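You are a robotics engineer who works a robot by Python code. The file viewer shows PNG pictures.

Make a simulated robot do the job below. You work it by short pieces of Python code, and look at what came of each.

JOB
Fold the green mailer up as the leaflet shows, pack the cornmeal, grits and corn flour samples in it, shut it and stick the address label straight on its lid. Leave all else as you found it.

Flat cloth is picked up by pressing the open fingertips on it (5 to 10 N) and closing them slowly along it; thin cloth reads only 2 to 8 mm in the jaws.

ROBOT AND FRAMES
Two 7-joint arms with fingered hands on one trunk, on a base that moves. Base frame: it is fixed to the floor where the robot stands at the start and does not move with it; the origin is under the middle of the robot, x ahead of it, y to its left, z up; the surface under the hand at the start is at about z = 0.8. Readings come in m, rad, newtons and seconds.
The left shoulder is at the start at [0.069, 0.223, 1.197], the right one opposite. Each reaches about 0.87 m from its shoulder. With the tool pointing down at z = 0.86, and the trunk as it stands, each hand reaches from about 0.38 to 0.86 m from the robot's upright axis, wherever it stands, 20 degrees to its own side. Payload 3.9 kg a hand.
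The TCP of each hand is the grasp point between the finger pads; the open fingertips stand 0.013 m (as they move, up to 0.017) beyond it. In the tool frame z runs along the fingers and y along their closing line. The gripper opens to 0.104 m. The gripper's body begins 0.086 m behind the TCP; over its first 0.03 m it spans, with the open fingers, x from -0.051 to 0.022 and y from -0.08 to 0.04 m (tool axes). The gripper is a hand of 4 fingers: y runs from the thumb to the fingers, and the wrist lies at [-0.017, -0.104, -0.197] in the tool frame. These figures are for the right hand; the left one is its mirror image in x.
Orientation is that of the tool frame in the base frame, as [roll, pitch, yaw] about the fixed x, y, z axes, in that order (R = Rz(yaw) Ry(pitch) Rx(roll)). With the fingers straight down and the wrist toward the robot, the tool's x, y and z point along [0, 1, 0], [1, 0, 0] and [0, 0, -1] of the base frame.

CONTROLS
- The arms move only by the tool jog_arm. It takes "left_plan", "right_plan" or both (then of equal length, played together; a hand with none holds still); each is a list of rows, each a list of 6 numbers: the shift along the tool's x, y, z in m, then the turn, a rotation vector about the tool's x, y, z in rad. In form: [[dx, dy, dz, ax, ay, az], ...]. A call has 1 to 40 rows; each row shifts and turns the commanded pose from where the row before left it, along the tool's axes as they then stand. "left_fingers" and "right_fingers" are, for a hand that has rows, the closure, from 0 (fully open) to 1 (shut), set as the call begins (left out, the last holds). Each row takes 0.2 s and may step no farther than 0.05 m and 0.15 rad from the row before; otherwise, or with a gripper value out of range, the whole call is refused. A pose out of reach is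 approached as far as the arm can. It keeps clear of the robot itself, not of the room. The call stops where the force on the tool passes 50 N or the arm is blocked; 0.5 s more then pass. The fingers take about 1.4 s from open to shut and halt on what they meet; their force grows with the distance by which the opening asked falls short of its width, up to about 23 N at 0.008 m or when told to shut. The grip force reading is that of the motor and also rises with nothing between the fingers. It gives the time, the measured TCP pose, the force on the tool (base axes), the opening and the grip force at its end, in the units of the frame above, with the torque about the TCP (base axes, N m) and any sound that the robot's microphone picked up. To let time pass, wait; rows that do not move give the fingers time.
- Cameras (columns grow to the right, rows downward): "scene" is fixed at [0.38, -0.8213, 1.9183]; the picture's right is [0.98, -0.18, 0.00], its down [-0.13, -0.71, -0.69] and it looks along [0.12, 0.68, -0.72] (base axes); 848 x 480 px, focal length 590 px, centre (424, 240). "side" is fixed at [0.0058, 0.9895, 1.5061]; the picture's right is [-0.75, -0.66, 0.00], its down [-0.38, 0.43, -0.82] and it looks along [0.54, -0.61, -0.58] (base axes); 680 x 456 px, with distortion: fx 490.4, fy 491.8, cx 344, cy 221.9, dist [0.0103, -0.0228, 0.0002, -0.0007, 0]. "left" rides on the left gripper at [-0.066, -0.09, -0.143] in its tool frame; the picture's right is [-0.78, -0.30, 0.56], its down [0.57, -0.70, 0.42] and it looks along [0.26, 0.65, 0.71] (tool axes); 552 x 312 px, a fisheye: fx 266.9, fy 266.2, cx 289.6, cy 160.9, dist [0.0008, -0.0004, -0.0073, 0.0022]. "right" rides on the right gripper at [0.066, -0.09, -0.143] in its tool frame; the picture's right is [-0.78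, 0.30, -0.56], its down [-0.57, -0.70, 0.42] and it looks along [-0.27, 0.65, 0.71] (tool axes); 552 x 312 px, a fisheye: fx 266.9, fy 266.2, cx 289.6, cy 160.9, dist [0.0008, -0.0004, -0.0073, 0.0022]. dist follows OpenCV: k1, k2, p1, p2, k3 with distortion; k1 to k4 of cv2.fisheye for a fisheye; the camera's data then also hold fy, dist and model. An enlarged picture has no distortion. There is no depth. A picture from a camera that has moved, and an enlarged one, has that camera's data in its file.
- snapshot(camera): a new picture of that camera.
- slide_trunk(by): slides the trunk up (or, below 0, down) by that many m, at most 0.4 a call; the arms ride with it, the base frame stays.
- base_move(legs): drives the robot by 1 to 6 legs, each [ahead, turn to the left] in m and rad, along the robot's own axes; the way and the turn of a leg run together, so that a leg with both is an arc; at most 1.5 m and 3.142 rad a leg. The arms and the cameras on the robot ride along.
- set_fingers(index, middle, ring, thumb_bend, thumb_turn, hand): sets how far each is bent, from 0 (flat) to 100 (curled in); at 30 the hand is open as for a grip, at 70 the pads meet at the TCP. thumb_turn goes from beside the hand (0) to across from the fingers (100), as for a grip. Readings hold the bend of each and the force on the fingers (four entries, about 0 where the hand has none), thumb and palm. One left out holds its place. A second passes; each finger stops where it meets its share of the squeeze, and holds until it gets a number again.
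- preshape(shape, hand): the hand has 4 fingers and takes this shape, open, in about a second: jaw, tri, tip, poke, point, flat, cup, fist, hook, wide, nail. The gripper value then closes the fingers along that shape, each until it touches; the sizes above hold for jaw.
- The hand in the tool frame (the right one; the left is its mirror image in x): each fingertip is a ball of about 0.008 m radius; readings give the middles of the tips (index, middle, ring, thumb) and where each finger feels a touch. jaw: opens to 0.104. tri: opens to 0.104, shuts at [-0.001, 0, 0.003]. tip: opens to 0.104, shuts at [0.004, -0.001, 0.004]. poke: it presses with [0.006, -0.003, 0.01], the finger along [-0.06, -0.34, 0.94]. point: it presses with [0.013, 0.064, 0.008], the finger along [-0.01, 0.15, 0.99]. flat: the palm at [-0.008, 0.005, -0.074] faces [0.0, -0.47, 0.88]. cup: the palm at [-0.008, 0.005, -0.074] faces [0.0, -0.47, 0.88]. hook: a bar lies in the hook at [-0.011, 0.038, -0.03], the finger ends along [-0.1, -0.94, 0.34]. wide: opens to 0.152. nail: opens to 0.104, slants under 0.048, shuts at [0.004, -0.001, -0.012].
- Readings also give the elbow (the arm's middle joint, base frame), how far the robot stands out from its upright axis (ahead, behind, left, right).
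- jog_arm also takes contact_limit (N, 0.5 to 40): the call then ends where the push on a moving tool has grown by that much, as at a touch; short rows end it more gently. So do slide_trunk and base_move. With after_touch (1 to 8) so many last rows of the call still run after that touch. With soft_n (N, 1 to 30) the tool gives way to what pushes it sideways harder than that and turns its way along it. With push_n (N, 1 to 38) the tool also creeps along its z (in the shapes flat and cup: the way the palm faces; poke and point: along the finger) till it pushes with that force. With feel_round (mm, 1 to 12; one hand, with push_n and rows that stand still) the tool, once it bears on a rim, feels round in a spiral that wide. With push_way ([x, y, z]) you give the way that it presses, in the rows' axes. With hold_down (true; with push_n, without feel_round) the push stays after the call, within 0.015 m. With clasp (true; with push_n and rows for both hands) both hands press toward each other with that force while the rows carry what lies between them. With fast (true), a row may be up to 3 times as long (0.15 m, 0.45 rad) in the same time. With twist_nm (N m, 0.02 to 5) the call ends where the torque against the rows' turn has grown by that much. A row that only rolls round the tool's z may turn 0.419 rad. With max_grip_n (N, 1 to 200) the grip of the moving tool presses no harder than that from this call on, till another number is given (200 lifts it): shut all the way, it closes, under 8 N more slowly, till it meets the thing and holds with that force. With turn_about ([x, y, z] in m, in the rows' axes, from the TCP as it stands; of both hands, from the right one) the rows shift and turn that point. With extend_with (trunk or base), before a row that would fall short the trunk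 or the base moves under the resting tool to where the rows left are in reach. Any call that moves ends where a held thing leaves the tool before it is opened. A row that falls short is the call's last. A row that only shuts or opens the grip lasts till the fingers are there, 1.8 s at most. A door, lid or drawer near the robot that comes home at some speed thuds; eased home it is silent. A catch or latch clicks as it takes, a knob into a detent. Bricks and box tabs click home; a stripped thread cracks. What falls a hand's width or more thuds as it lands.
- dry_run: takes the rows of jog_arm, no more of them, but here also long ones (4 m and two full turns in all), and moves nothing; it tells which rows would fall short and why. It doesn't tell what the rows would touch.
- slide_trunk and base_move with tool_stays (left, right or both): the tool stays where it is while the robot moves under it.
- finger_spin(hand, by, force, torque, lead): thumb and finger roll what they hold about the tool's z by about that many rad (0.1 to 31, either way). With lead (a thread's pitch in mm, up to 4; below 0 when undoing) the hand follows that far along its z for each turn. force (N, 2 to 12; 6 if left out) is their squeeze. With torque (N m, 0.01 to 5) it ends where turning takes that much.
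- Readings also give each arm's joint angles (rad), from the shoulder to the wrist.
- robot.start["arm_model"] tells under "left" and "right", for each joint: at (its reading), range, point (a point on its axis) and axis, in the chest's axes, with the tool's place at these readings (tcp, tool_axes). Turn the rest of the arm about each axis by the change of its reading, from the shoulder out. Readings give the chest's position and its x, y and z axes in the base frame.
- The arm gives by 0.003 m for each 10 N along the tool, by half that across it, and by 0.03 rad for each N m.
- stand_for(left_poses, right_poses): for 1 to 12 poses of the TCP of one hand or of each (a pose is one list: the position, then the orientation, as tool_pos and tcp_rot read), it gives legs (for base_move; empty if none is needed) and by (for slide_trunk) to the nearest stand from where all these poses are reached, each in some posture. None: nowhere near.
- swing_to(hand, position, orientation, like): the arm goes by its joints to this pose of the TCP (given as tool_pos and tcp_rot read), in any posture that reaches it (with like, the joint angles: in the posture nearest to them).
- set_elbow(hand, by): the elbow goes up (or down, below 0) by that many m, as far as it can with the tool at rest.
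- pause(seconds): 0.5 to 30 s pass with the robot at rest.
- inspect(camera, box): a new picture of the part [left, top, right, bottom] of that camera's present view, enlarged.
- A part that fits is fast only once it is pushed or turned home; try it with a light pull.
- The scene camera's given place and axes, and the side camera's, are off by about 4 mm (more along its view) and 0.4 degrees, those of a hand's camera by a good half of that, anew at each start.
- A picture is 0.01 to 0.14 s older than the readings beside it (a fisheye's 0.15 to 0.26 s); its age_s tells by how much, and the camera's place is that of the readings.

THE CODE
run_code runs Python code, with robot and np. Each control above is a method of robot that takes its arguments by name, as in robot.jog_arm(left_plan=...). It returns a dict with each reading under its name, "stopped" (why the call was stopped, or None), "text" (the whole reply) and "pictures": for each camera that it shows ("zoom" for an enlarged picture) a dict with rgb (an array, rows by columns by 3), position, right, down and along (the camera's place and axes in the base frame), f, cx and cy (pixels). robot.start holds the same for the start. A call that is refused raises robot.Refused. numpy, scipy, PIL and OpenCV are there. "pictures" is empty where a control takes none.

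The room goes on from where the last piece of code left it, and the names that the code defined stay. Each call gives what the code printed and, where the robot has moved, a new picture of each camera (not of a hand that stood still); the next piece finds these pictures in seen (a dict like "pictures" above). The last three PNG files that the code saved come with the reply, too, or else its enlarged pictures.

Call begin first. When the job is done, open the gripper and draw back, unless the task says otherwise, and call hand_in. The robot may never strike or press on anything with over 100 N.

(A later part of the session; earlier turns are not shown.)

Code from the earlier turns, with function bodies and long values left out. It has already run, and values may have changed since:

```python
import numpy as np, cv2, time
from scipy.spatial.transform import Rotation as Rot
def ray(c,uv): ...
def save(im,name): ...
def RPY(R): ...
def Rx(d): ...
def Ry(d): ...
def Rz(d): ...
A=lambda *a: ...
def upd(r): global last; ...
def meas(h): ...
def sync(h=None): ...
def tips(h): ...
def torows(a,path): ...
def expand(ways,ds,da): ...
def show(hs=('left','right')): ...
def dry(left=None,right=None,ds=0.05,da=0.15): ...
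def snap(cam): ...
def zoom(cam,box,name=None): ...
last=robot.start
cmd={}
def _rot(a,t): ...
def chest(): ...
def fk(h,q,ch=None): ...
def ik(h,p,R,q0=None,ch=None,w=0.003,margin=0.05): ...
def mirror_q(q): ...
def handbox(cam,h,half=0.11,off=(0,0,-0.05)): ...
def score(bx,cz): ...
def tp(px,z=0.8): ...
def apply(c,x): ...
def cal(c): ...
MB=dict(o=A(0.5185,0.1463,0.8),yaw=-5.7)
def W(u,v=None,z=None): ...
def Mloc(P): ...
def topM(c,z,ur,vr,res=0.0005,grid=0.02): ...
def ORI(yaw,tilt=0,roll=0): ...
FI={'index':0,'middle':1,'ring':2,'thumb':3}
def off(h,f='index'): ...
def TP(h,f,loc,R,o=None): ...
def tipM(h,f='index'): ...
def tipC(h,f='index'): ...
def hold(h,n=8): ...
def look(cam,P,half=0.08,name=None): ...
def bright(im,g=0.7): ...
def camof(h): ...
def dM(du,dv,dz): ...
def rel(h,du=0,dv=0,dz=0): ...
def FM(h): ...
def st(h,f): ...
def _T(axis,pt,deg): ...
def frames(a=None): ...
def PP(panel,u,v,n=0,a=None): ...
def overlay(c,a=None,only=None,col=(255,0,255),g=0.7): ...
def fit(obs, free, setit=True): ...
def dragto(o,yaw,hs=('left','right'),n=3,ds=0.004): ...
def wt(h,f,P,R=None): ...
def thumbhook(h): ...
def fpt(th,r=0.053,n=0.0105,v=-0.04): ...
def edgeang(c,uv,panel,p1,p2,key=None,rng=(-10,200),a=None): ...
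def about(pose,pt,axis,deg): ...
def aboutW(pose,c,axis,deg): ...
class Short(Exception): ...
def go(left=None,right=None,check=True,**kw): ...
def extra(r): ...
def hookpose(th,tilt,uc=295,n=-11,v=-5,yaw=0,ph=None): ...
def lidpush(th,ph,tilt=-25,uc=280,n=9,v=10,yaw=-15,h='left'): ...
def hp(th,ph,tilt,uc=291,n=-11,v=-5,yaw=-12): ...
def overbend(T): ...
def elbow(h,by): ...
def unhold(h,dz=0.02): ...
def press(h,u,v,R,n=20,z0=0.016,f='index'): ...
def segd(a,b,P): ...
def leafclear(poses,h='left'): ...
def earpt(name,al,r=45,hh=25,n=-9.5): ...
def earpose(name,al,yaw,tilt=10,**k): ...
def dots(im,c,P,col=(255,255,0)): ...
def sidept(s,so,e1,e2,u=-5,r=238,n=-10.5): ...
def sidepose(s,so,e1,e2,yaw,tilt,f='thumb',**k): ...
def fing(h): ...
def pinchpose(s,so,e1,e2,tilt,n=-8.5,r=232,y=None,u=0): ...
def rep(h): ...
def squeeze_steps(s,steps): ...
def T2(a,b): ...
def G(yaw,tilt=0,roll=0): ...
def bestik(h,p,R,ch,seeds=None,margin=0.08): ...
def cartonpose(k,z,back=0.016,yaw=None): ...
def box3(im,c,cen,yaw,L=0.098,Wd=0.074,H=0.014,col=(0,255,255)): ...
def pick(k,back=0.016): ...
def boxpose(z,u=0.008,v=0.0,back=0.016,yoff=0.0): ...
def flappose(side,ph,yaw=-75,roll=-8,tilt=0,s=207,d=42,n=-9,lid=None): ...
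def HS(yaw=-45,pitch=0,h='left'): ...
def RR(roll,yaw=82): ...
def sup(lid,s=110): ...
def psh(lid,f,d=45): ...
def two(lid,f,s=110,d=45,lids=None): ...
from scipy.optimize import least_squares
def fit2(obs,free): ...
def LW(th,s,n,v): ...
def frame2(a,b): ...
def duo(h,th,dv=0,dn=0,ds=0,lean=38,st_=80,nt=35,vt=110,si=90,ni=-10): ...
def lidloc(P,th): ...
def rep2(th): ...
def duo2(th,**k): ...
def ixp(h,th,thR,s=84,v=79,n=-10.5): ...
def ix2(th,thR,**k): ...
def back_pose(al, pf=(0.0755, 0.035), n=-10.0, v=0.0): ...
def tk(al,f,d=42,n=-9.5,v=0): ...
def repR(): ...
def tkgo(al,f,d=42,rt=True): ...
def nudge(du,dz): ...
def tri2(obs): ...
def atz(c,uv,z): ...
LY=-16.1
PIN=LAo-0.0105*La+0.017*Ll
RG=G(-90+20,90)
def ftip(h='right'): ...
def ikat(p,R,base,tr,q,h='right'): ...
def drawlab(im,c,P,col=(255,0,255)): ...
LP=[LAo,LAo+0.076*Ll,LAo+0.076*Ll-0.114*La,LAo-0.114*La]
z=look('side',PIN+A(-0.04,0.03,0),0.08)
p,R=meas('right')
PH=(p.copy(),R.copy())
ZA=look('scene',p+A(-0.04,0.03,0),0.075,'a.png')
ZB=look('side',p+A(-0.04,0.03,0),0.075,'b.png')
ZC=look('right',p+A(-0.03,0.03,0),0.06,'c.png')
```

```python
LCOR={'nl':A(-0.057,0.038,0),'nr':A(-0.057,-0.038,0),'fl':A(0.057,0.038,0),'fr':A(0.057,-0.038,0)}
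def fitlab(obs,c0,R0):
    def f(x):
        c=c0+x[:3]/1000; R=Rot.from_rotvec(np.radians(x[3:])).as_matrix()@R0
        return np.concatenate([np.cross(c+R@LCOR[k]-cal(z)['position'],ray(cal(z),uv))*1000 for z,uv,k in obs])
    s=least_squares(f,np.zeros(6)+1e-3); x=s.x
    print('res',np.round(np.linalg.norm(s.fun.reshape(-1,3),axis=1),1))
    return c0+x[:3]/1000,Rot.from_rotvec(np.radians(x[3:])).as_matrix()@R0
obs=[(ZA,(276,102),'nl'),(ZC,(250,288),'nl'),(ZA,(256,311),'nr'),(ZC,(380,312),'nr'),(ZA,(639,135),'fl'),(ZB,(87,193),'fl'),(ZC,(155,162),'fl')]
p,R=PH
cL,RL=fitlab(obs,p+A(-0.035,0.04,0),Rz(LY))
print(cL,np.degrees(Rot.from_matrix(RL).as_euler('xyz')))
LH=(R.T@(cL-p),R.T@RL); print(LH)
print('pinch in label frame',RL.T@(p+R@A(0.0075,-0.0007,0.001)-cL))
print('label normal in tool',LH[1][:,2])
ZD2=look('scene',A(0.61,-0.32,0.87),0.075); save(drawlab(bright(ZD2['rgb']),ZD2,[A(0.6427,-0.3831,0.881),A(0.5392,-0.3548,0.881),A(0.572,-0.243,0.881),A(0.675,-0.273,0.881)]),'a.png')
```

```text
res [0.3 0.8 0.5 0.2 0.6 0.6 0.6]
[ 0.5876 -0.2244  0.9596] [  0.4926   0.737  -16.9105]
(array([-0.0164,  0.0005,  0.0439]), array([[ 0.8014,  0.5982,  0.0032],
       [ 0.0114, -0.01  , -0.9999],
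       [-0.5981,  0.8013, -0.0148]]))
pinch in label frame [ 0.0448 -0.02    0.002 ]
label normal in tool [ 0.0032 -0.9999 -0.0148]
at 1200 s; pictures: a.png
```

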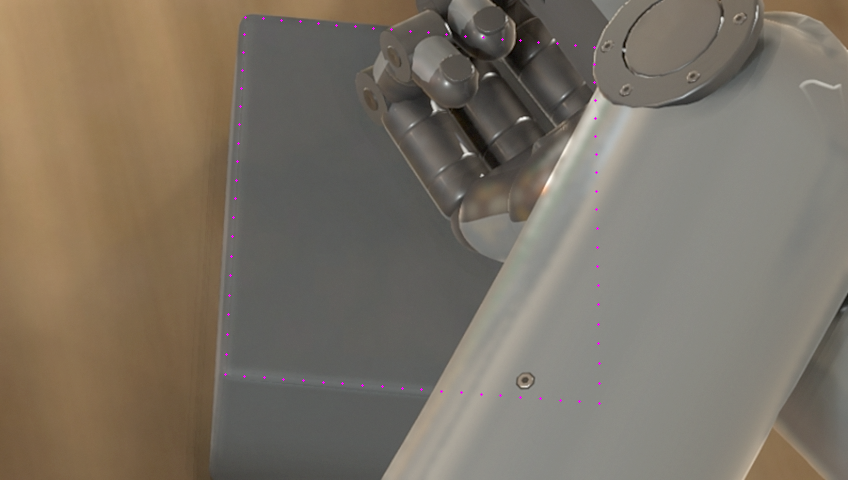

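```python
bx,by,bh=last['robot x, y, heading']; print(bx,by,bh,last['chest position'])
def labpose(gam,dz=0.0,uc=0.0015,zl=0.0645):
    RL=Rz(MB['yaw'])@Rx(-gam)
    c=W(uc,0.038,zl+dz)-RL@A(0,0.038,0)
    R=RL@LH[1].T
    return (c-R@LH[0],R)
qr=np.array(last['right_joint angles']); ql=np.array(last['left_joint angles'])
RPIN=ORI(-70,-10,0)
for base,tr in(((0.03,0.14),0.0),((0.03,0.25),0.0),((0.03,0.33),0.0),((0.03,0.25),0.06),((0.0,0.30),0.06)):
    print(base,tr); q=qr.copy()
    for g in (0,30,52):
        p,R=labpose(g,0.03 if g==0 else -0.028 if g==52 else 0)
        q,e,el=ikat(p,R,base,tr,q); print('  R',g,np.round(q,2),round(e,4),np.round(el,3),np.round(p+R@A(-0.017,-0.104,-0.197),3))
    p,R=TP('left','index',(0,0.035,0.075),RPIN); q,e,el=ikat(p,R,base,tr,ql,'left'); print('  L',np.round(q,2),round(e,4),np.round(el,3))
```

```text
0.0482 -0.2841 -0.004 [0.0488, -0.285, 1.1393]
(0.03, 0.14) 0.0
  R 0 [ 1.01  0.97 -1.07  1.63  2.26 -1.3   1.68] 0.0 [ 0.33  -0.268  1.084] [ 0.607 -0.068  1.003]
  R 30 [ 1.29  0.87 -1.25  1.65  2.06 -1.49  2.15] 0.0 [ 0.369 -0.227  1.133] [0.616 0.017 1.073]
  R 52 [ 1.45  0.65 -1.38  1.49  2.   -1.71  2.39] 0.0 [ 0.4   -0.157  1.152] [0.625 0.105 1.085]
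  L [ 0.21  0.73 -0.23  1.89 -1.73  1.29  2.29] 0.0001 [0.192 0.546 0.932]
(0.03, 0.25) 0.0
  R 0 [ 0.94  1.14 -1.03  1.57  2.33 -1.45  1.5 ] 0.0 [ 0.294 -0.196  1.099] [ 0.607 -0.068  1.003]
  R 30 [ 1.18  1.1  -1.17  1.69  2.06 -1.59  1.97] 0.0 [ 0.326 -0.174  1.136] [0.616 0.017 1.073]
  R 52 [ 1.33  0.92 -1.31  1.64  1.94 -1.77  2.26] 0.0 [ 0.365 -0.125  1.148] [0.625 0.105 1.085]
  L [ 0.36  0.49 -0.39  1.87 -2.    1.3   2.48] 0.0001 [0.236 0.59  0.908]
(0.03, 0.33) 0.0
  R 0 [ 0.91  1.22 -1.01  1.45  2.37 -1.58  1.35] 0.0 [ 0.278 -0.13   1.108] [ 0.607 -0.068  1.003]
  R 30 [ 1.11  1.22 -1.13  1.65  2.06 -1.66  1.82] 0.0 [ 0.298 -0.119  1.14 ] [0.616 0.017 1.073]
  R 52 [ 1.25  1.08 -1.25  1.67  1.89 -1.82  2.13] 0.0 [ 0.335 -0.085  1.147] [0.625 0.105 1.085]
  L [ 0.46  0.3  -0.48  1.78 -2.17  1.29  2.58] 0.0001 [0.262 0.611 0.901]
(0.03, 0.25) 0.06
  R 0 [ 0.89  1.05 -1.07  1.47  2.27 -1.41  1.41] 0.0 [ 0.301 -0.183  1.132] [ 0.607 -0.068  1.003]
  R 30 [ 1.11  1.03 -1.23  1.63  1.99 -1.51  1.92] 0.0 [ 0.33  -0.165  1.171] [0.616 0.017 1.073]
  R 52 [ 1.26  0.86 -1.37  1.58  1.86 -1.69  2.22] 0.0 [ 0.368 -0.116  1.181] [0.625 0.105 1.085]
  L [ 0.27  0.46 -0.42  1.79 -2.04  1.21  2.35] 0.0001 [0.21  0.582 0.952]
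(0.0, 0.3) 0.06
  R 0 [ 0.92  1.   -1.05  1.23  2.27 -1.56  1.29] 0.0 [ 0.283 -0.121  1.129] [ 0.607 -0.068  1.003]
  R 30 [ 1.1   1.02 -1.2   1.45  1.98 -1.6   1.77] 0.0 [ 0.302 -0.113  1.168] [0.616 0.017 1.073]
  R 52 [ 1.24  0.88 -1.34  1.45  1.82 -1.74  2.07] 0.0 [ 0.335 -0.072  1.178] [0.625 0.105 1.085]
  L [ 0.39  0.32 -0.46  1.63 -2.11  1.2   2.37] 0.0001 [0.216 0.59  0.953]
at 1200 s; pictures: none, as the robot has not moved
```

```python
r=robot.slide_trunk(by=0.06); upd(r); print(r['stopped'],extra(r)); sync('left'); sync('right')
go(right=(A(0.55,-0.36,1.02),RG),ds=0.015,free=False)
x,y,hd=last['robot x, y, heading']
x1=-0.16; tx,ty=-0.08,0.12
a=np.arctan2(ty-y,tx-x1); d=np.hypot(ty-y,tx-x1)
r=upd(robot.base_move(legs=[[x1-x,0],[0,float(a-hd)],[float(d),0],[0,float(-a)]])); print(r['stopped'],extra(r),r['robot x, y, heading']); ftip()
x,y,hd=last['robot x, y, heading']
r=upd(robot.base_move(legs=[[0.02-x,0]])); print(r['stopped'],extra(r),r['robot x, y, heading']); sync('left'); sync('right'); show(['left','right']); ftip()
```

```text
None 
  right p [ 0.5494 -0.3598  1.0211] err mm [-0.6  0.2  1.1] 0.2deg F [0.2, -0.7, -0.1] ff [11.3, 0.0, 0.0, 0.0, 11.3, 0.0] gap 0.0
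None  [-0.0832, 0.1192, 0.001]
[[7.2, 5.7, 1.0], [7.9, -7.1, 0.7]] [72.0, 93.0, 95.0, 68.0, 97.0] [11.3, 0.0, 0.0, 0.0, 11.4, 0.0] [[0.0075, 0.0004, 0.0012], None, None, [0.0091, -0.0008, 0.0013]] 0.0
None  [0.022, 0.1198, -0.0]
  left p [0.3693 0.3909 0.991 ] err mm [0. 0. 0.] 0.0deg F [0.4, -0.5, -0.4] ff [0.1, 0.0, 0.0, 0.0, 0.1, 0.0] gap 0.0001
  right p [0.5232 0.0517 1.0211] err mm [0. 0. 0.] 0.0deg F [0.0, 0.3, 0.4] ff [11.3, 0.0, 0.0, 0.0, 11.3, 0.0] gap 0.0
[[7.2, 5.7, 1.0], [7.9, -7.1, 0.7]] [72.0, 93.0, 95.0, 68.0, 97.0] [11.3, 0.0, 0.0, 0.0, 11.3, 0.0] [[0.0074, -0.0001, 0.0005], None, None, [0.008, -0.0011, 0.0009]] 0.0
at 1216 s; pictures: scene, right, left, side
```

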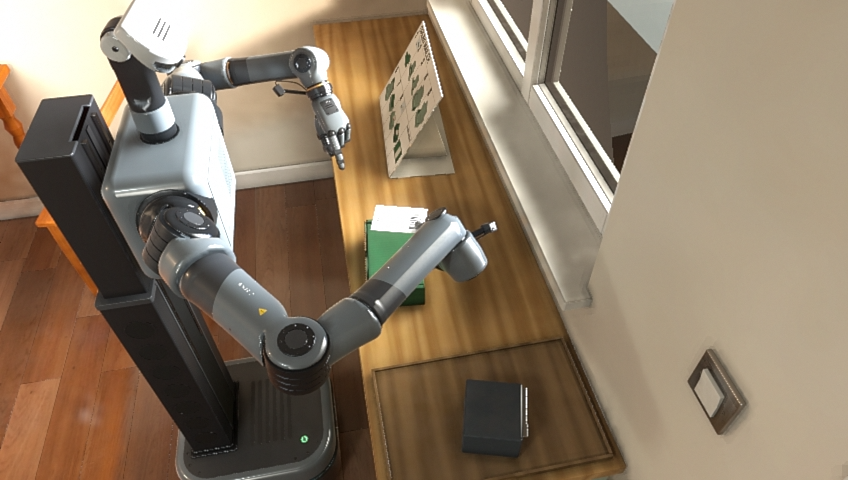

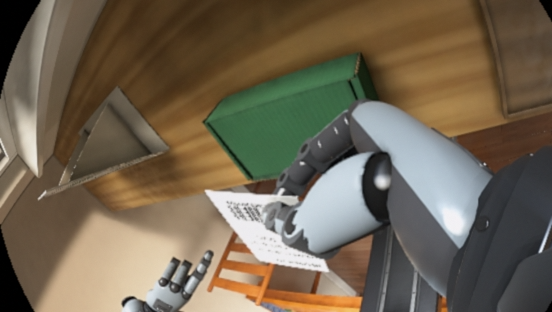

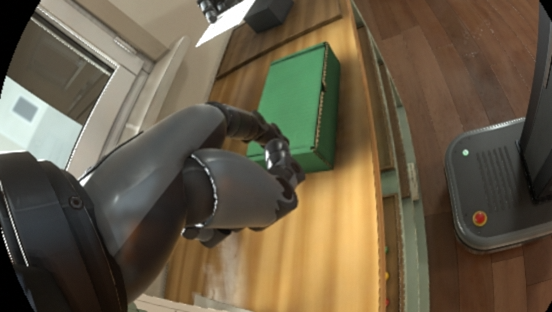

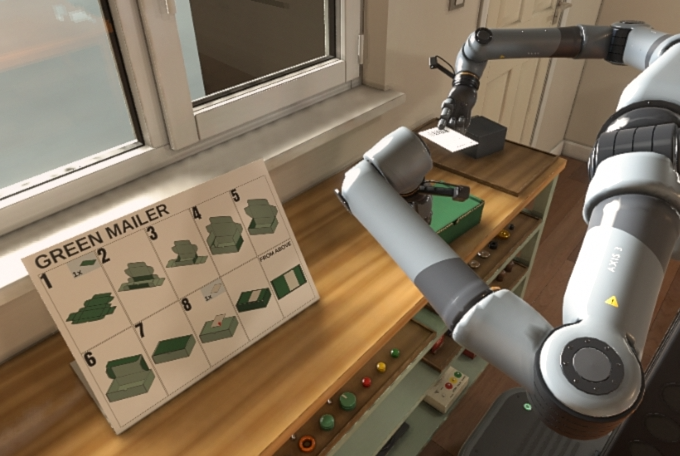

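```python
go(right=(A(0.56,-0.22,0.98),RG),left=(A(0.36,0.30,0.93),G(-75,0,0)),ds=0.015,free=False,hold=2)
ZS=look('scene',W(0,0,0.06),0.10,'a.png'); ZL=look('left',W(0,0,0.06),0.11,'c.png'); ZD=look('side',W(0,0,0.05),0.10,'b.png')
```

```text
left p [0.361  0.2998 0.9276] err mm [ 1.  -0.2 -2.4] 0.3deg F [-0.3, -0.5, -1.5] ff [0.0, 0.1, 0.1, 0.1, 0.1, 0.0] gap 0.0001
  right p [ 0.5607 -0.221   0.9791] err mm [ 0.7 -1.  -0.9] 0.1deg F [0.2, 0.4, -0.6] ff [11.3, 0.0, 0.1, 0.0, 11.2, 0.0] gap 0.0
at 1221 s; pictures: scene, right, left, side, a.png, c.png, b.png
```

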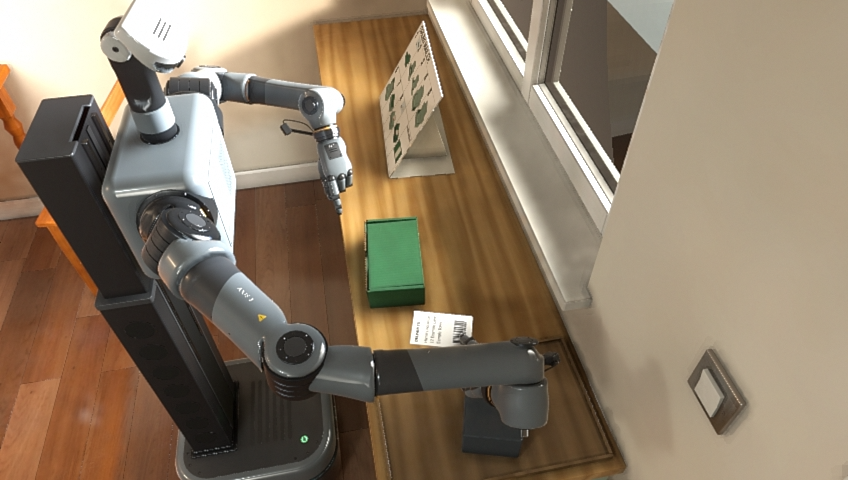

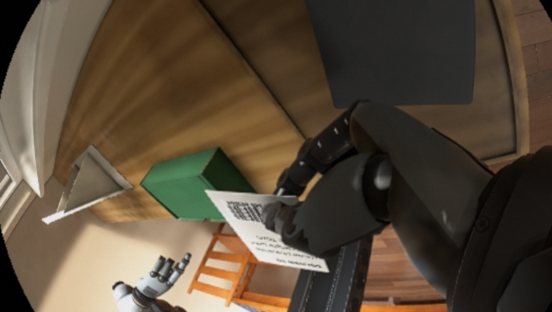

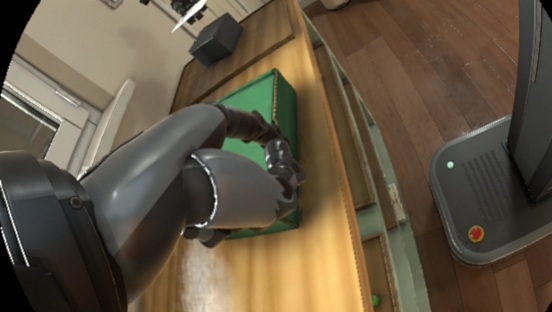

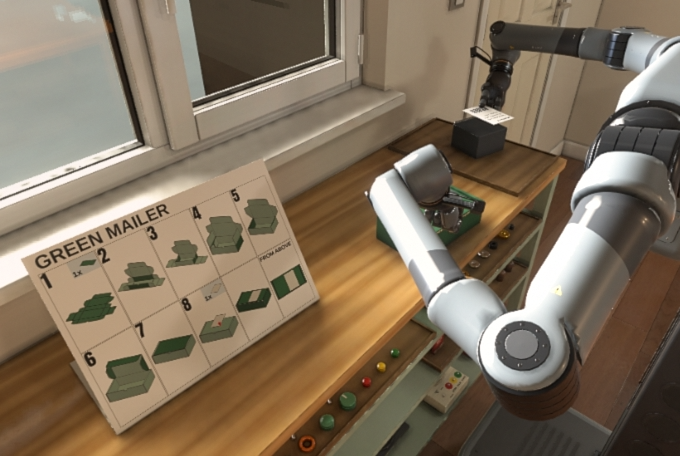

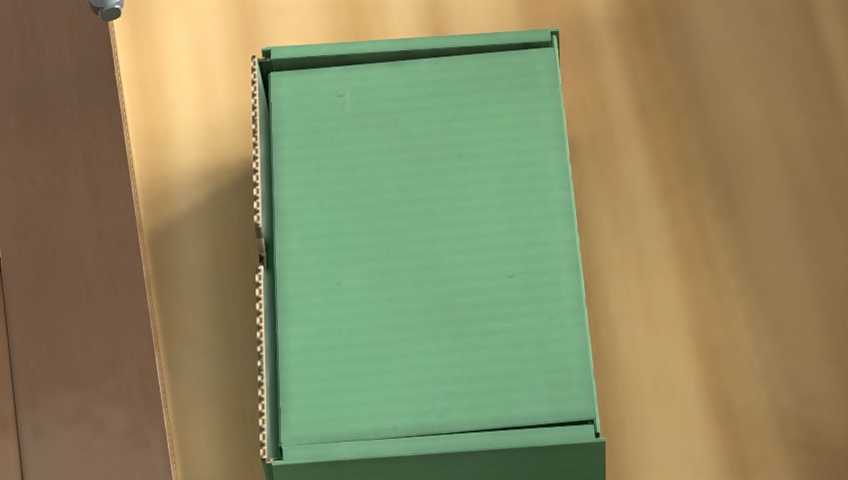

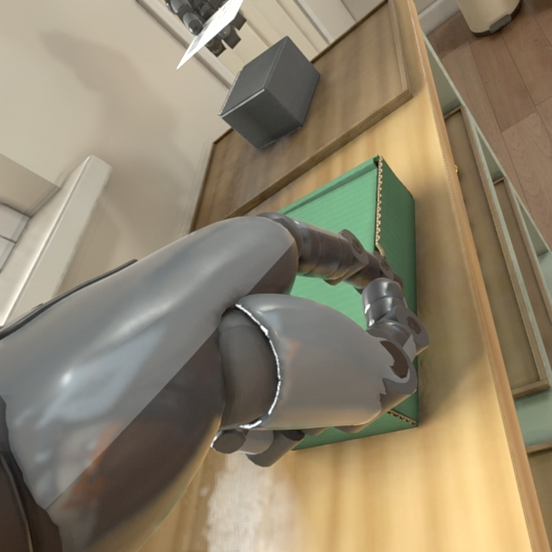

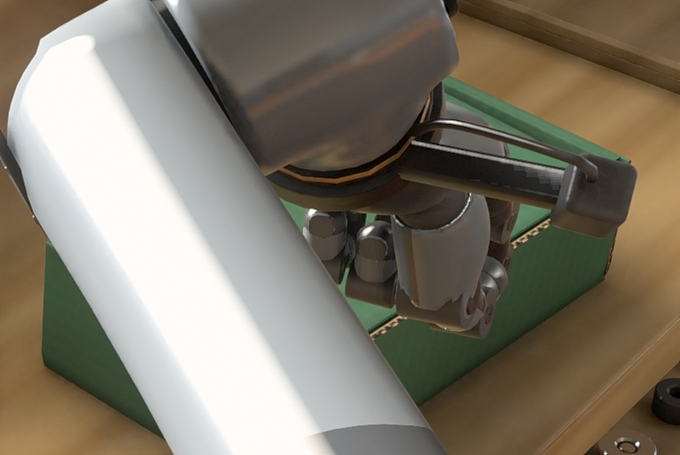

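```python
for nm,uv,z_ in(('FL',(270,72),0.862),('BL',(553,47),0.866),('BR',(594,421),0.866),('FR',(281,446),0.862),('sideBLout',(559,29),0.8665),('sideFLout',(262,48),0.8665),('sideBRout',(605,439),0.8665),('sideFRout',(274,464),0.8665)):
    P=atz(ZS,uv,z_); print(nm,np.round(P,4),np.round(Mloc(P)*1000,1))
RPIN=ORI(-70,-8,0)
def feel(u,v):
    go(left=TP('left','index',(u,v,0.082),RPIN),ds=0.01,quiet=True,hold=1)
    z=0.077
    while z>0.064:
        go(left=TP('left','index',(u,v,z),RPIN),ds=0.001,quiet=True,hold=2,free=False)
        f=last['left_finger forces'][0]; t=last.get('left_touch')
        if f>0.45 or t:
            p,R=meas('left'); print('touch',np.round(tipM('left','index')*1000,1),f,t and np.round(Mloc(p+R@np.array(t[0]))*1000,1)); break
        z-=0.0008
    go(left=TP('left','index',(u,v,0.085),RPIN),ds=0.005,quiet=True,free=False)
go(left=TP('left','index',(-0.04,0.06,0.11),RPIN),ds=0.015,quiet=True)
feel(0.045,0.04); feel(-0.045,0.04); feel(0.0,0.036)
```

```text
FL [0.4315 0.2469 0.862 ] [-62.7 103.   62. ]
BL [0.555  0.2352 0.866 ] [ 61.3 103.9  66. ]
BR [0.5339 0.0245 0.866 ] [  61.9 -107.9   66. ]
FR [0.4108 0.0382 0.862 ] [ -62.  -106.8   62. ]
sideBLout [0.5595 0.2454 0.8665] [ 64.7 114.5  66.5]
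sideFLout [0.4296 0.2579 0.8665] [-65.7 113.6  66.5]
sideBRout [0.5364 0.0143 0.8665] [  65.4 -117.7   66.5]
sideFRout [0.4069 0.0261 0.8665] [ -64.6 -119.3   66.5]
touch [46.4 40.8 72.2] 0.8 [46.4 40.7 66.1]
touch [-44.   42.1  68.1] 0.7 [-43.7  42.8  61.1]
touch [ 0.7 35.9 70.4] 0.6 [ 1.  36.  63.5]
at 1256 s; pictures: scene, left, side
```

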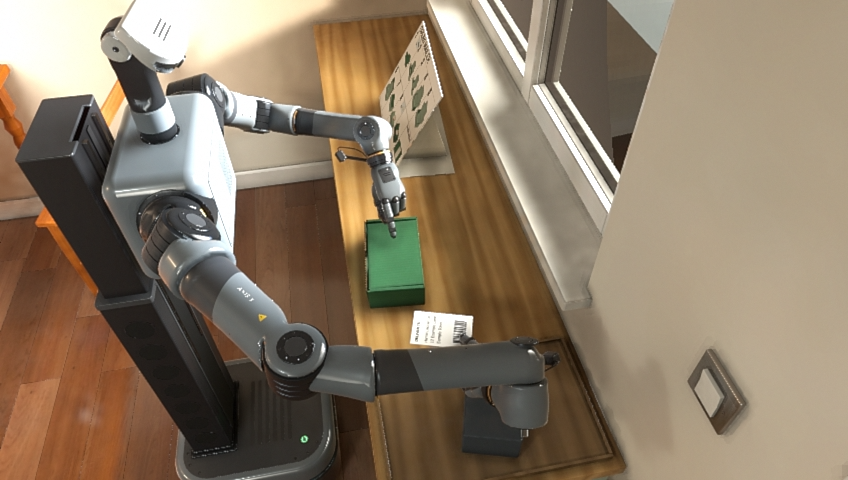

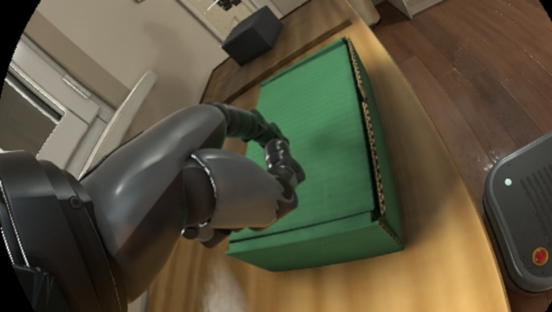

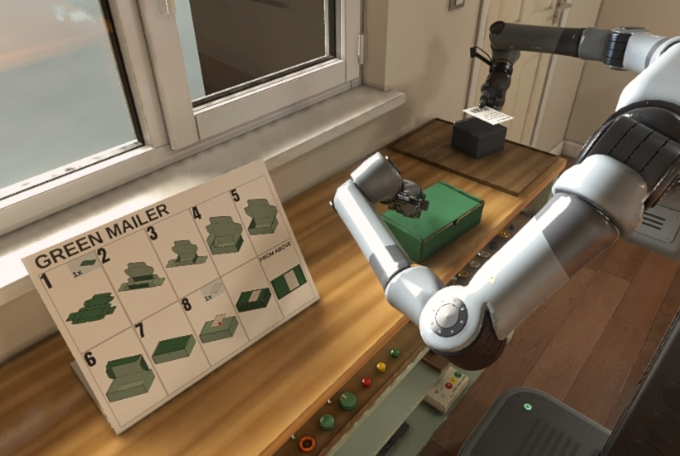

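```python
MB['o'][:2]=W(-0.0004,-0.0017,0)[:2]; MB['yaw']+=0.25
RLID=Rz(MB['yaw'])@Ry(-2.5); CLID=W(0,0,0.0637)
def LIDP(u,v,n=0): return CLID+RLID@A(u,v,n)
CORR={'d':A(0,0,0),'R':np.eye(3)}
def labwant(gam,dz=0.0):
    RL=RLID@Rx(-gam); return LIDP(0,0.038,dz)-RL@A(0,0.038,0),RL
def labpose(gam,dz=0.0):
    c,RL=labwant(gam,dz); R=RL@LH[1].T
    return (c-R@LH[0],R)
def labnow():
    p,R=meas('right'); return p+R@LH[0],R@LH[1]
def labcorn(c,R): return [c+R@LCOR[k] for k in('nl','nr','fr','fl')]
go(left=TP('left','index',(-0.07,0.13,0.125),ORI(-75,-8,0)),ds=0.015,quiet=True)
go(right=[labpose(15,0.08),labpose(30,0.04)],ds=0.015,da=0.06,free=False)
go(right=labpose(30,0.015),ds=0.004,free=False,hold=3); ftip()
TGT=[LIDP(-0.057,0.038),LIDP(-0.057,-0.038),LIDP(0.057,-0.038),LIDP(0.057,0.038)]
def viewlab(cam,half,name):
    z=look(cam,LIDP(0,0,0.015),half); im=drawlab(bright(z['rgb']),z,labcorn(*labnow())); save(drawlab(im,z,TGT,(255,255,0)),name); return z
ZA=viewlab('scene',0.085,'a.png'); ZB=viewlab('left',0.08,'b.png'); ZC=viewlab('right',0.07,'c.png')
```

```text
right p [0.5193 0.117  0.9383] err mm [2.  0.2 0.2] 0.1deg F [0.2, -0.6, 0.7] ff [11.3, 0.0, 0.0, 0.0, 11.3, 0.0] gap 0.0
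  right p [0.5199 0.1161 0.9105] err mm [ 1.6 -0.6 -2.6] 0.2deg F [-0.1, 0.4, 0.6] ff [11.4, 0.0, 0.0, 0.0, 11.3, 0.0] gap 0.0
[[7.2, 5.7, 1.0], [8.3, -6.0, 1.1]] [72.0, 93.0, 95.0, 68.0, 97.0] [11.4, 0.0, 0.0, 0.0, 11.3, 0.0] [[0.0073, 0.0005, 0.0015], None, None, [0.0079, -0.0008, 0.0009]] 0.0
at 1266 s; pictures: scene, right, left, side, a.png, b.png, c.png
```

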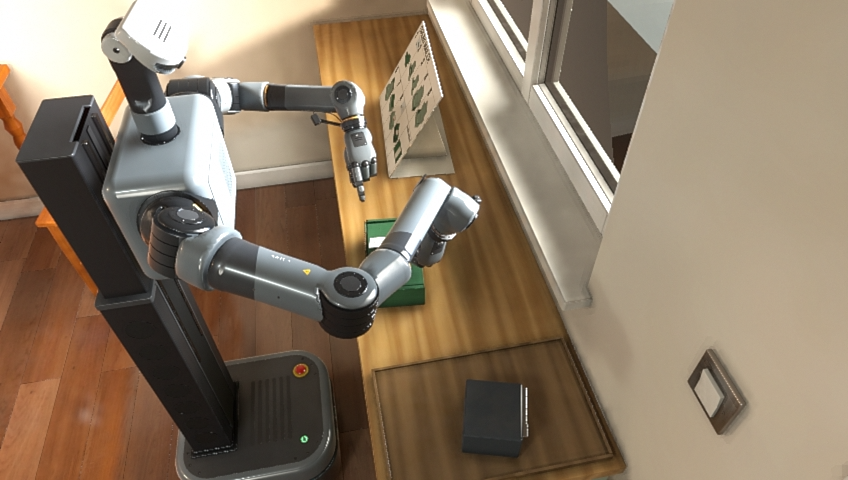

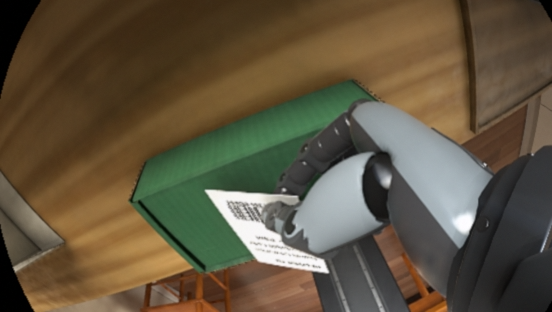

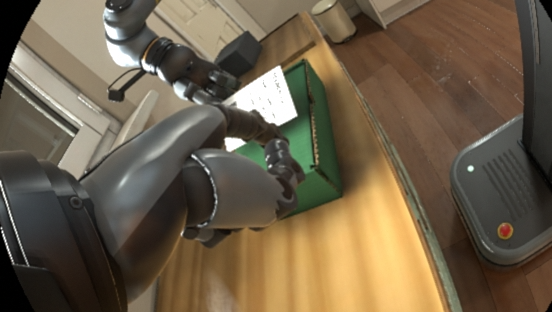

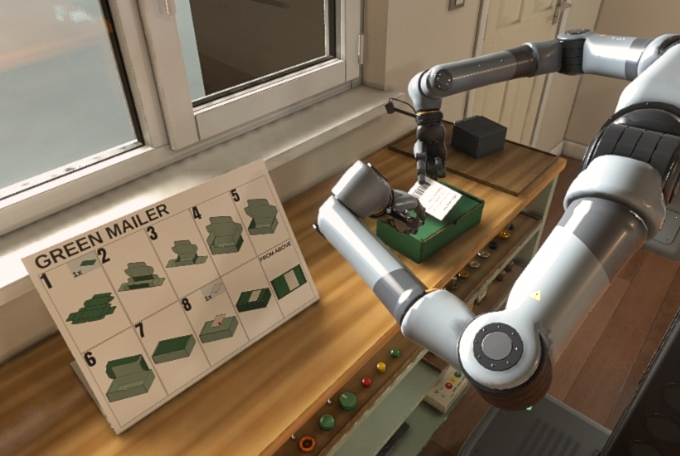

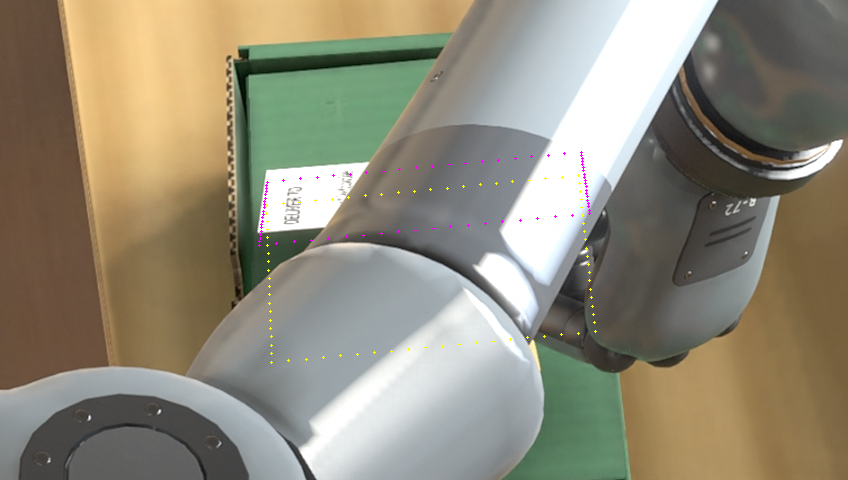

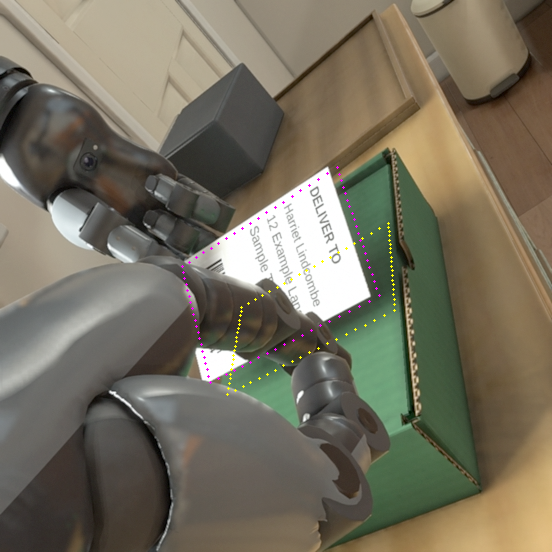

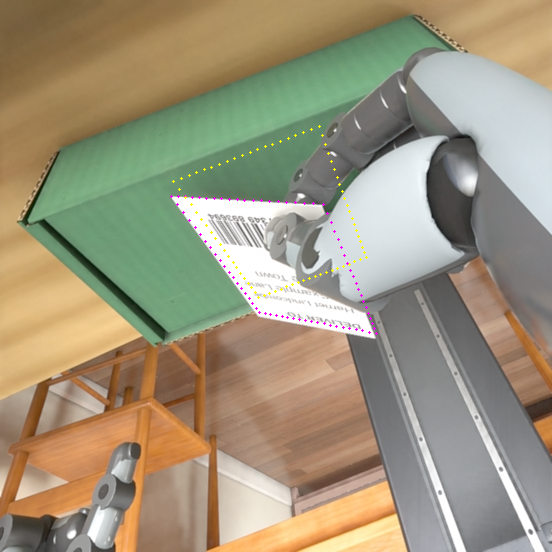

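```python
ZD=viewlab('side',0.07,'a.png')
obs=[(ZA,(266,170),'nl'),(ZA,(258,233),'nr'),(ZB,(371,298),'nl'),(ZB,(330,167),'nr'),(ZB,(204,382),'fl'),(ZC,(171,197),'fl'),(ZC,(259,316),'nl'),(ZC,(378,338),'nr')]
c0,R0=labnow(); cL,RL=fitlab(obs,c0,R0)
def labrep(c,R):
    print('corners (lid mm)',{k:np.round((c+R@LCOR[k]-CLID)@RLID*1000,1).tolist() for k in LCOR},'euler',np.round(np.degrees(Rot.from_matrix(RLID.T@R).as_euler('xyz')),1))
labrep(c0,R0); labrep(cL,RL)
```

```text
res [1.6 1.  2.  1.2 0.9 0.7 1.3 1.4]
corners (lid mm) {'nl': [-55.3, 37.8, 12.3], 'nr': [-55.5, -28.1, 50.1], 'fl': [58.7, 37.6, 12.5], 'fr': [58.5, -28.3, 50.3]} euler [-29.9  -0.1  -0.1]
corners (lid mm) {'nl': [-53.7, 39.2, 15.7], 'nr': [-54.4, -26.7, 53.5], 'fl': [60.3, 37.5, 14.9], 'fr': [59.6, -28.4, 52.7]} euler [-29.9   0.4  -0.9]
at 1266 s; pictures: a.png
```

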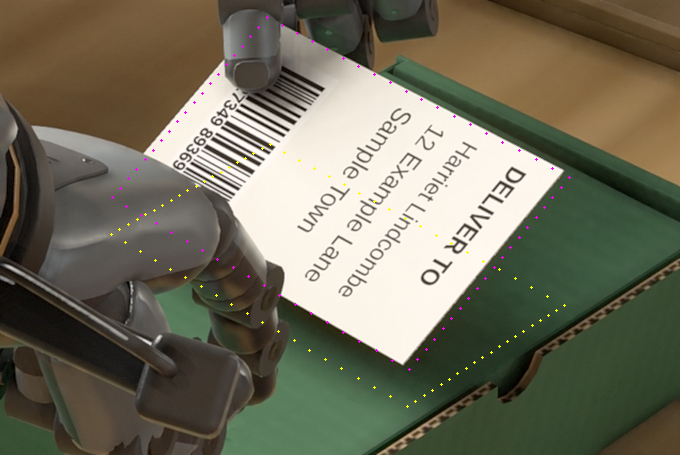

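```python
obs+= [(ZD,(404,364),'nl'),(ZD,(564,171),'nr')]
cL,RL=fitlab(obs,c0,R0); labrep(cL,RL)
p,R=cmd['right']; LH=(R.T@(cL-p),R.T@RL)
go(left=TP('left','index',(-0.085,0.16,0.135),ORI(-75,-8,0)),right=labpose(30,0.003),ds=0.003,free=False,hold=3); ftip()
def labcmd():
    p,R=cmd['right']; return p+R@LH[0],R@LH[1]
def viewlab(cam,half,name):
    z=look(cam,LIDP(0,0,0.01),half); im=drawlab(bright(z['rgb']),z,labcorn(*labcmd())); save(drawlab(im,z,TGT,(255,255,0)),name); return z
ZC=viewlab('right',0.07,'d.png'); ZA=viewlab('scene',0.085,'a.png'); ZB=viewlab('left',0.08,'b.png'); ZD=viewlab('side',0.07,'c.png')
```

```text
res [1.6 0.9 1.9 1.3 0.9 0.8 1.4 1.7 0.9 0.7]
corners (lid mm) {'nl': [-53.9, 39.4, 15.3], 'nr': [-54.7, -26.5, 53.2], 'fl': [60.1, 37.7, 14.8], 'fr': [59.3, -28.1, 52.7]} euler [-29.9   0.3  -0.8]
  left p [0.4163 0.367  0.9264] err mm [-0.  -0.2 -0.1] 0.3deg F [-0.7, -0.2, -0.5] ff [0.0, 0.0, 0.0, 0.0, 0.1, 0.0] gap 0.096
  right p [0.5185 0.1156 0.9012] err mm [ 2.1 -1.3  0. ] 0.3deg F [-0.2, -0.2, -0.7] ff [11.2, 0.0, 0.1, 0.0, 11.3, 0.0] gap 0.0
[[7.2, 5.7, 1.0], [8.3, -6.0, 1.1]] [72.0, 93.0, 95.0, 68.0, 97.0] [11.2, 0.0, 0.1, 0.0, 11.3, 0.0] [[0.007, 0.0, 0.0007], None, None, [0.0077, 0.0006, 0.0011]] 0.0
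at 1269 s; pictures: scene, right, left, side, a.png, b.png, c.png
```

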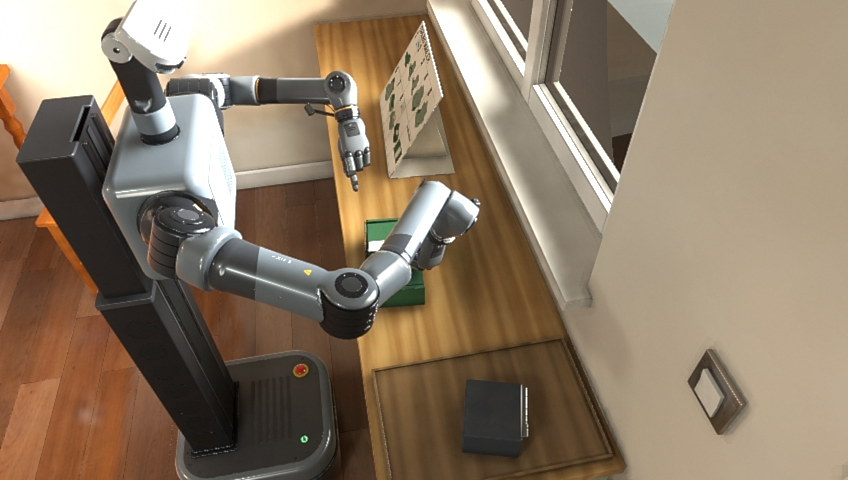

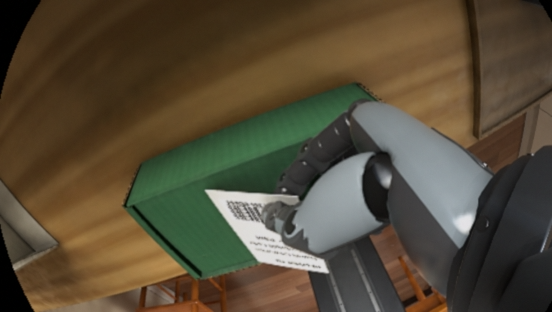

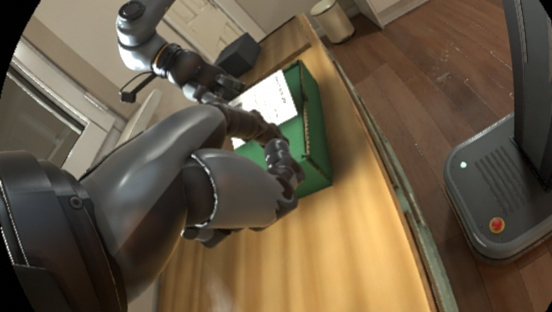

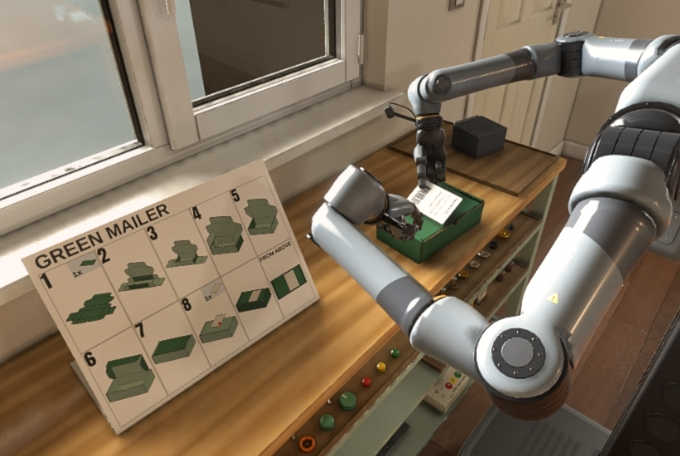

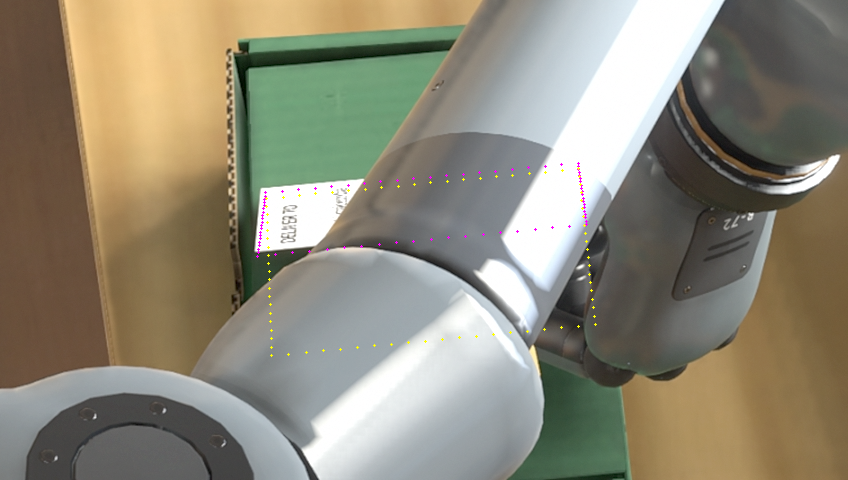

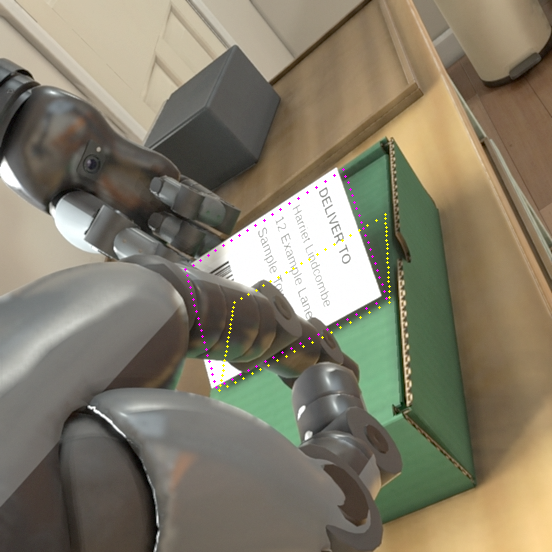

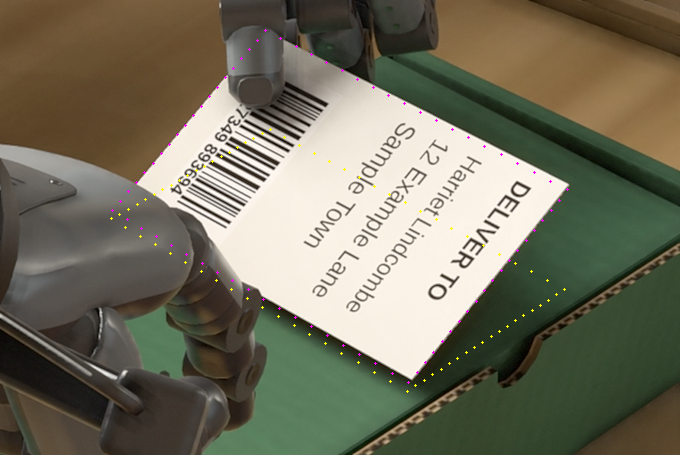

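```python
p,R=labpose(30,-0.0012); p=p+RLID@A(0.001,0,0)
go(left=wt('left','index',LIDP(0.008,0.0335,0.024),RPIN),ds=0.012,quiet=True,hold=1)
go(right=(p,R),ds=0.001,free=False,hold=3); ftip(); print(extra(last))
def lidtip(h,f): return np.round((tips(h)[FI[f]]-CLID)@RLID*1000,1)
n=0.016
while n>0.007:
    go(left=wt('left','index',LIDP(0.008,0.0335,n),RPIN),ds=0.001,quiet=True,hold=2,free=False)
    f=last['left_finger forces'][0]; print(n,lidtip('left','index'),f,last.get('left_touch'),extra(last))
    if f>0.7: break
    n-=0.0008
ftip()
ZC=viewlab('right',0.07,'b.png'); ZA=viewlab('scene',0.085,'a.png'); ZD=viewlab('left',0.07,'c.png')
```

```text
right p [0.5194 0.1163 0.8961] err mm [ 1.8 -0.5 -0.9] 0.3deg F [-0.1, 0.3, 0.1] ff [11.3, 0.0, 0.0, 0.1, 11.3, 0.0] gap 0.0
[[7.2, 5.7, 1.0], [8.3, -6.0, 1.1]] [72.0, 93.0, 95.0, 68.0, 97.0] [11.3, 0.0, 0.0, 0.1, 11.3, 0.0] [[0.0068, 0.0002, 0.0007], None, None, [0.0084, -0.0003, 0.0016]] 0.0

0.016 [ 8.2 33.4 14.2] 0.0 None 
0.0152 [ 9.3 33.9 13.4] 0.0 None 
0.0144 [ 9.2 34.  13.4] 0.0 None 
0.0136 [ 8.1 34.4 12.9] 0.0 None 
0.012799999999999999 [ 8.2 34.9 12.4] 0.4 [[-0.0175, 0.0691, 0.0059], None, None, None] 
0.011999999999999999 [ 8.7 34.1 12.7] 0.6 [[-0.0179, 0.0697, 0.0056], None, None, None] 
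0.011199999999999998 [ 8.5 34.2 11.5] 2.0 [[-0.019, 0.0685, 0.0063], None, None, None] 
[[7.2, 5.7, 1.0], [8.3, -6.0, 1.1]] [72.0, 93.0, 95.0, 68.0, 97.0] [11.7, 0.1, 0.0, 0.0, 11.2, 0.0] [[0.0068, 0.0005, 0.0013], None, None, [0.0079, 0.0002, 0.001]] 0.0
at 1281 s; pictures: scene, right, left, side, b.png, a.png, c.png
```

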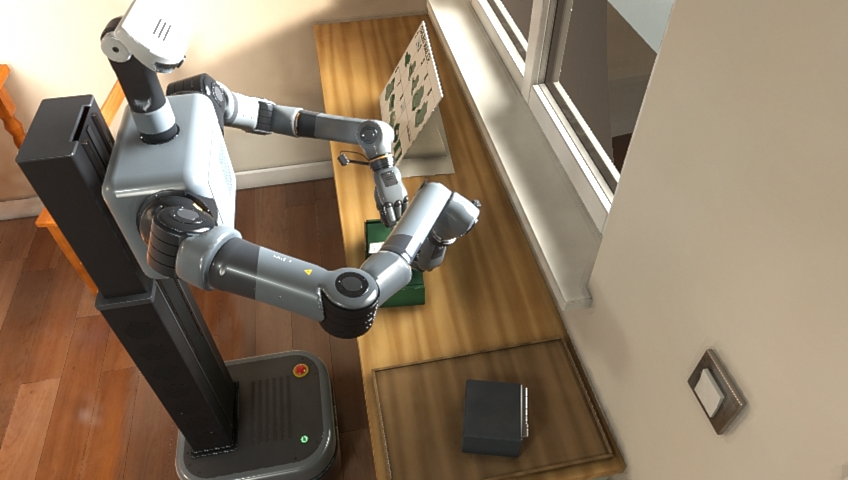

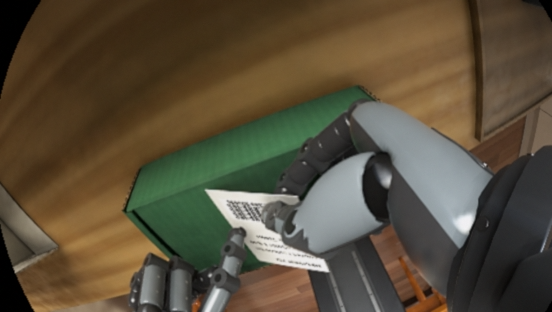

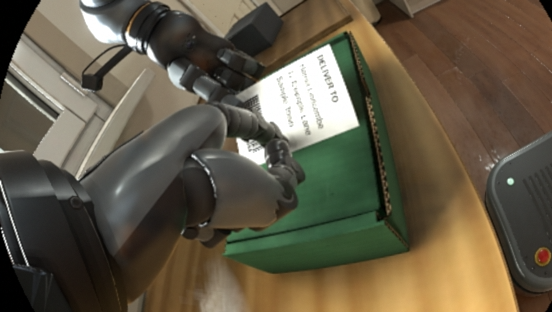

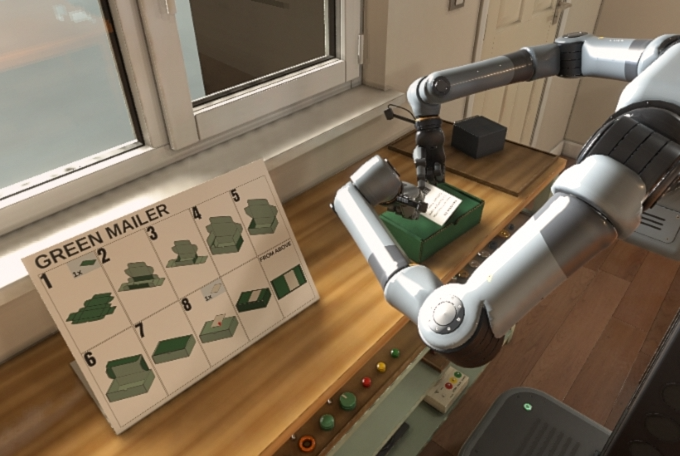

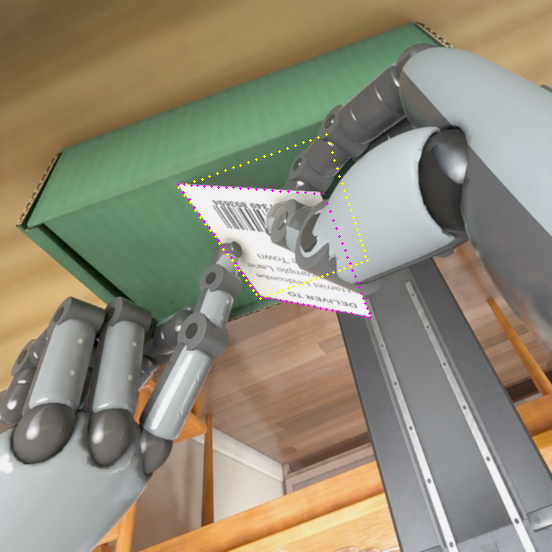

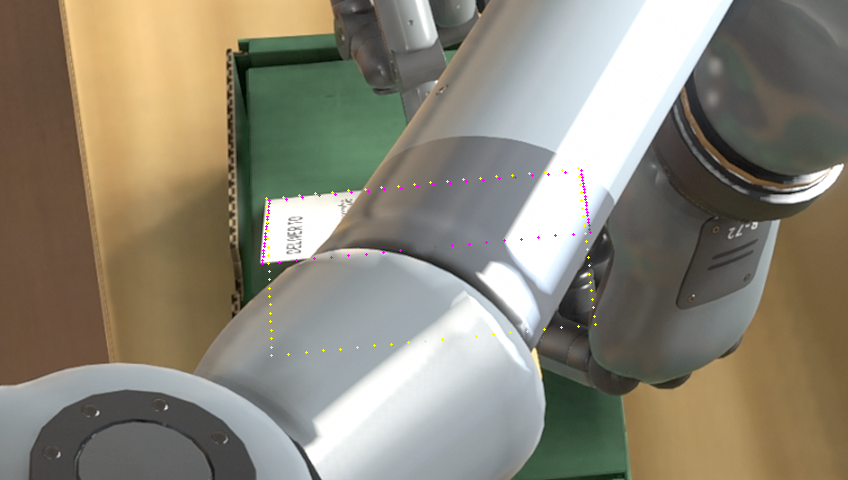

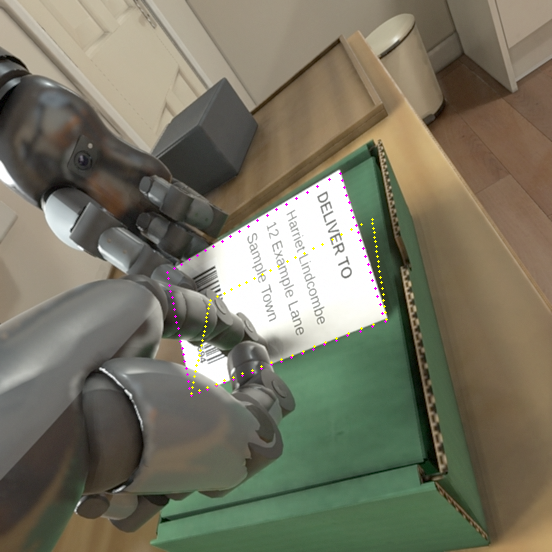

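```python
hold('left',2); print(lidtip('left','index'))
upd(robot.set_fingers(hand='right',thumb_bend=59,index=71)); upd(robot.pause(seconds=0.6)); ftip(); print(lidtip('right','index'),lidtip('left','index'),last['left_finger forces'][0],extra(last))
ZC=viewlab('right',0.07,'b.png'); ZA=viewlab('scene',0.085,'a.png'); ZD=viewlab('left',0.07,'c.png')
```

```text
left p [0.4907 0.2339 0.8668] err mm [0. 0. 0.] 0.0deg F [-0.8, 0.3, 2.6] ff [2.5, 0.0, 0.0, 0.1, 0.1, 0.0] gap 0.0961
[ 7.4 35.2 11.6]
[[7.2, 5.5, 3.1], [6.6, -24.3, 2.8]] [71.0, 93.0, 95.0, 60.0, 96.0] [0.2, 0.0, 0.0, 0.1, 0.0, 0.2] None 0.0143
[ 43.7 -13.3  22.8] [ 8.  34.3  8.3] 1.5
at 1285 s; pictures: scene, right, side, b.png, a.png, c.png
```

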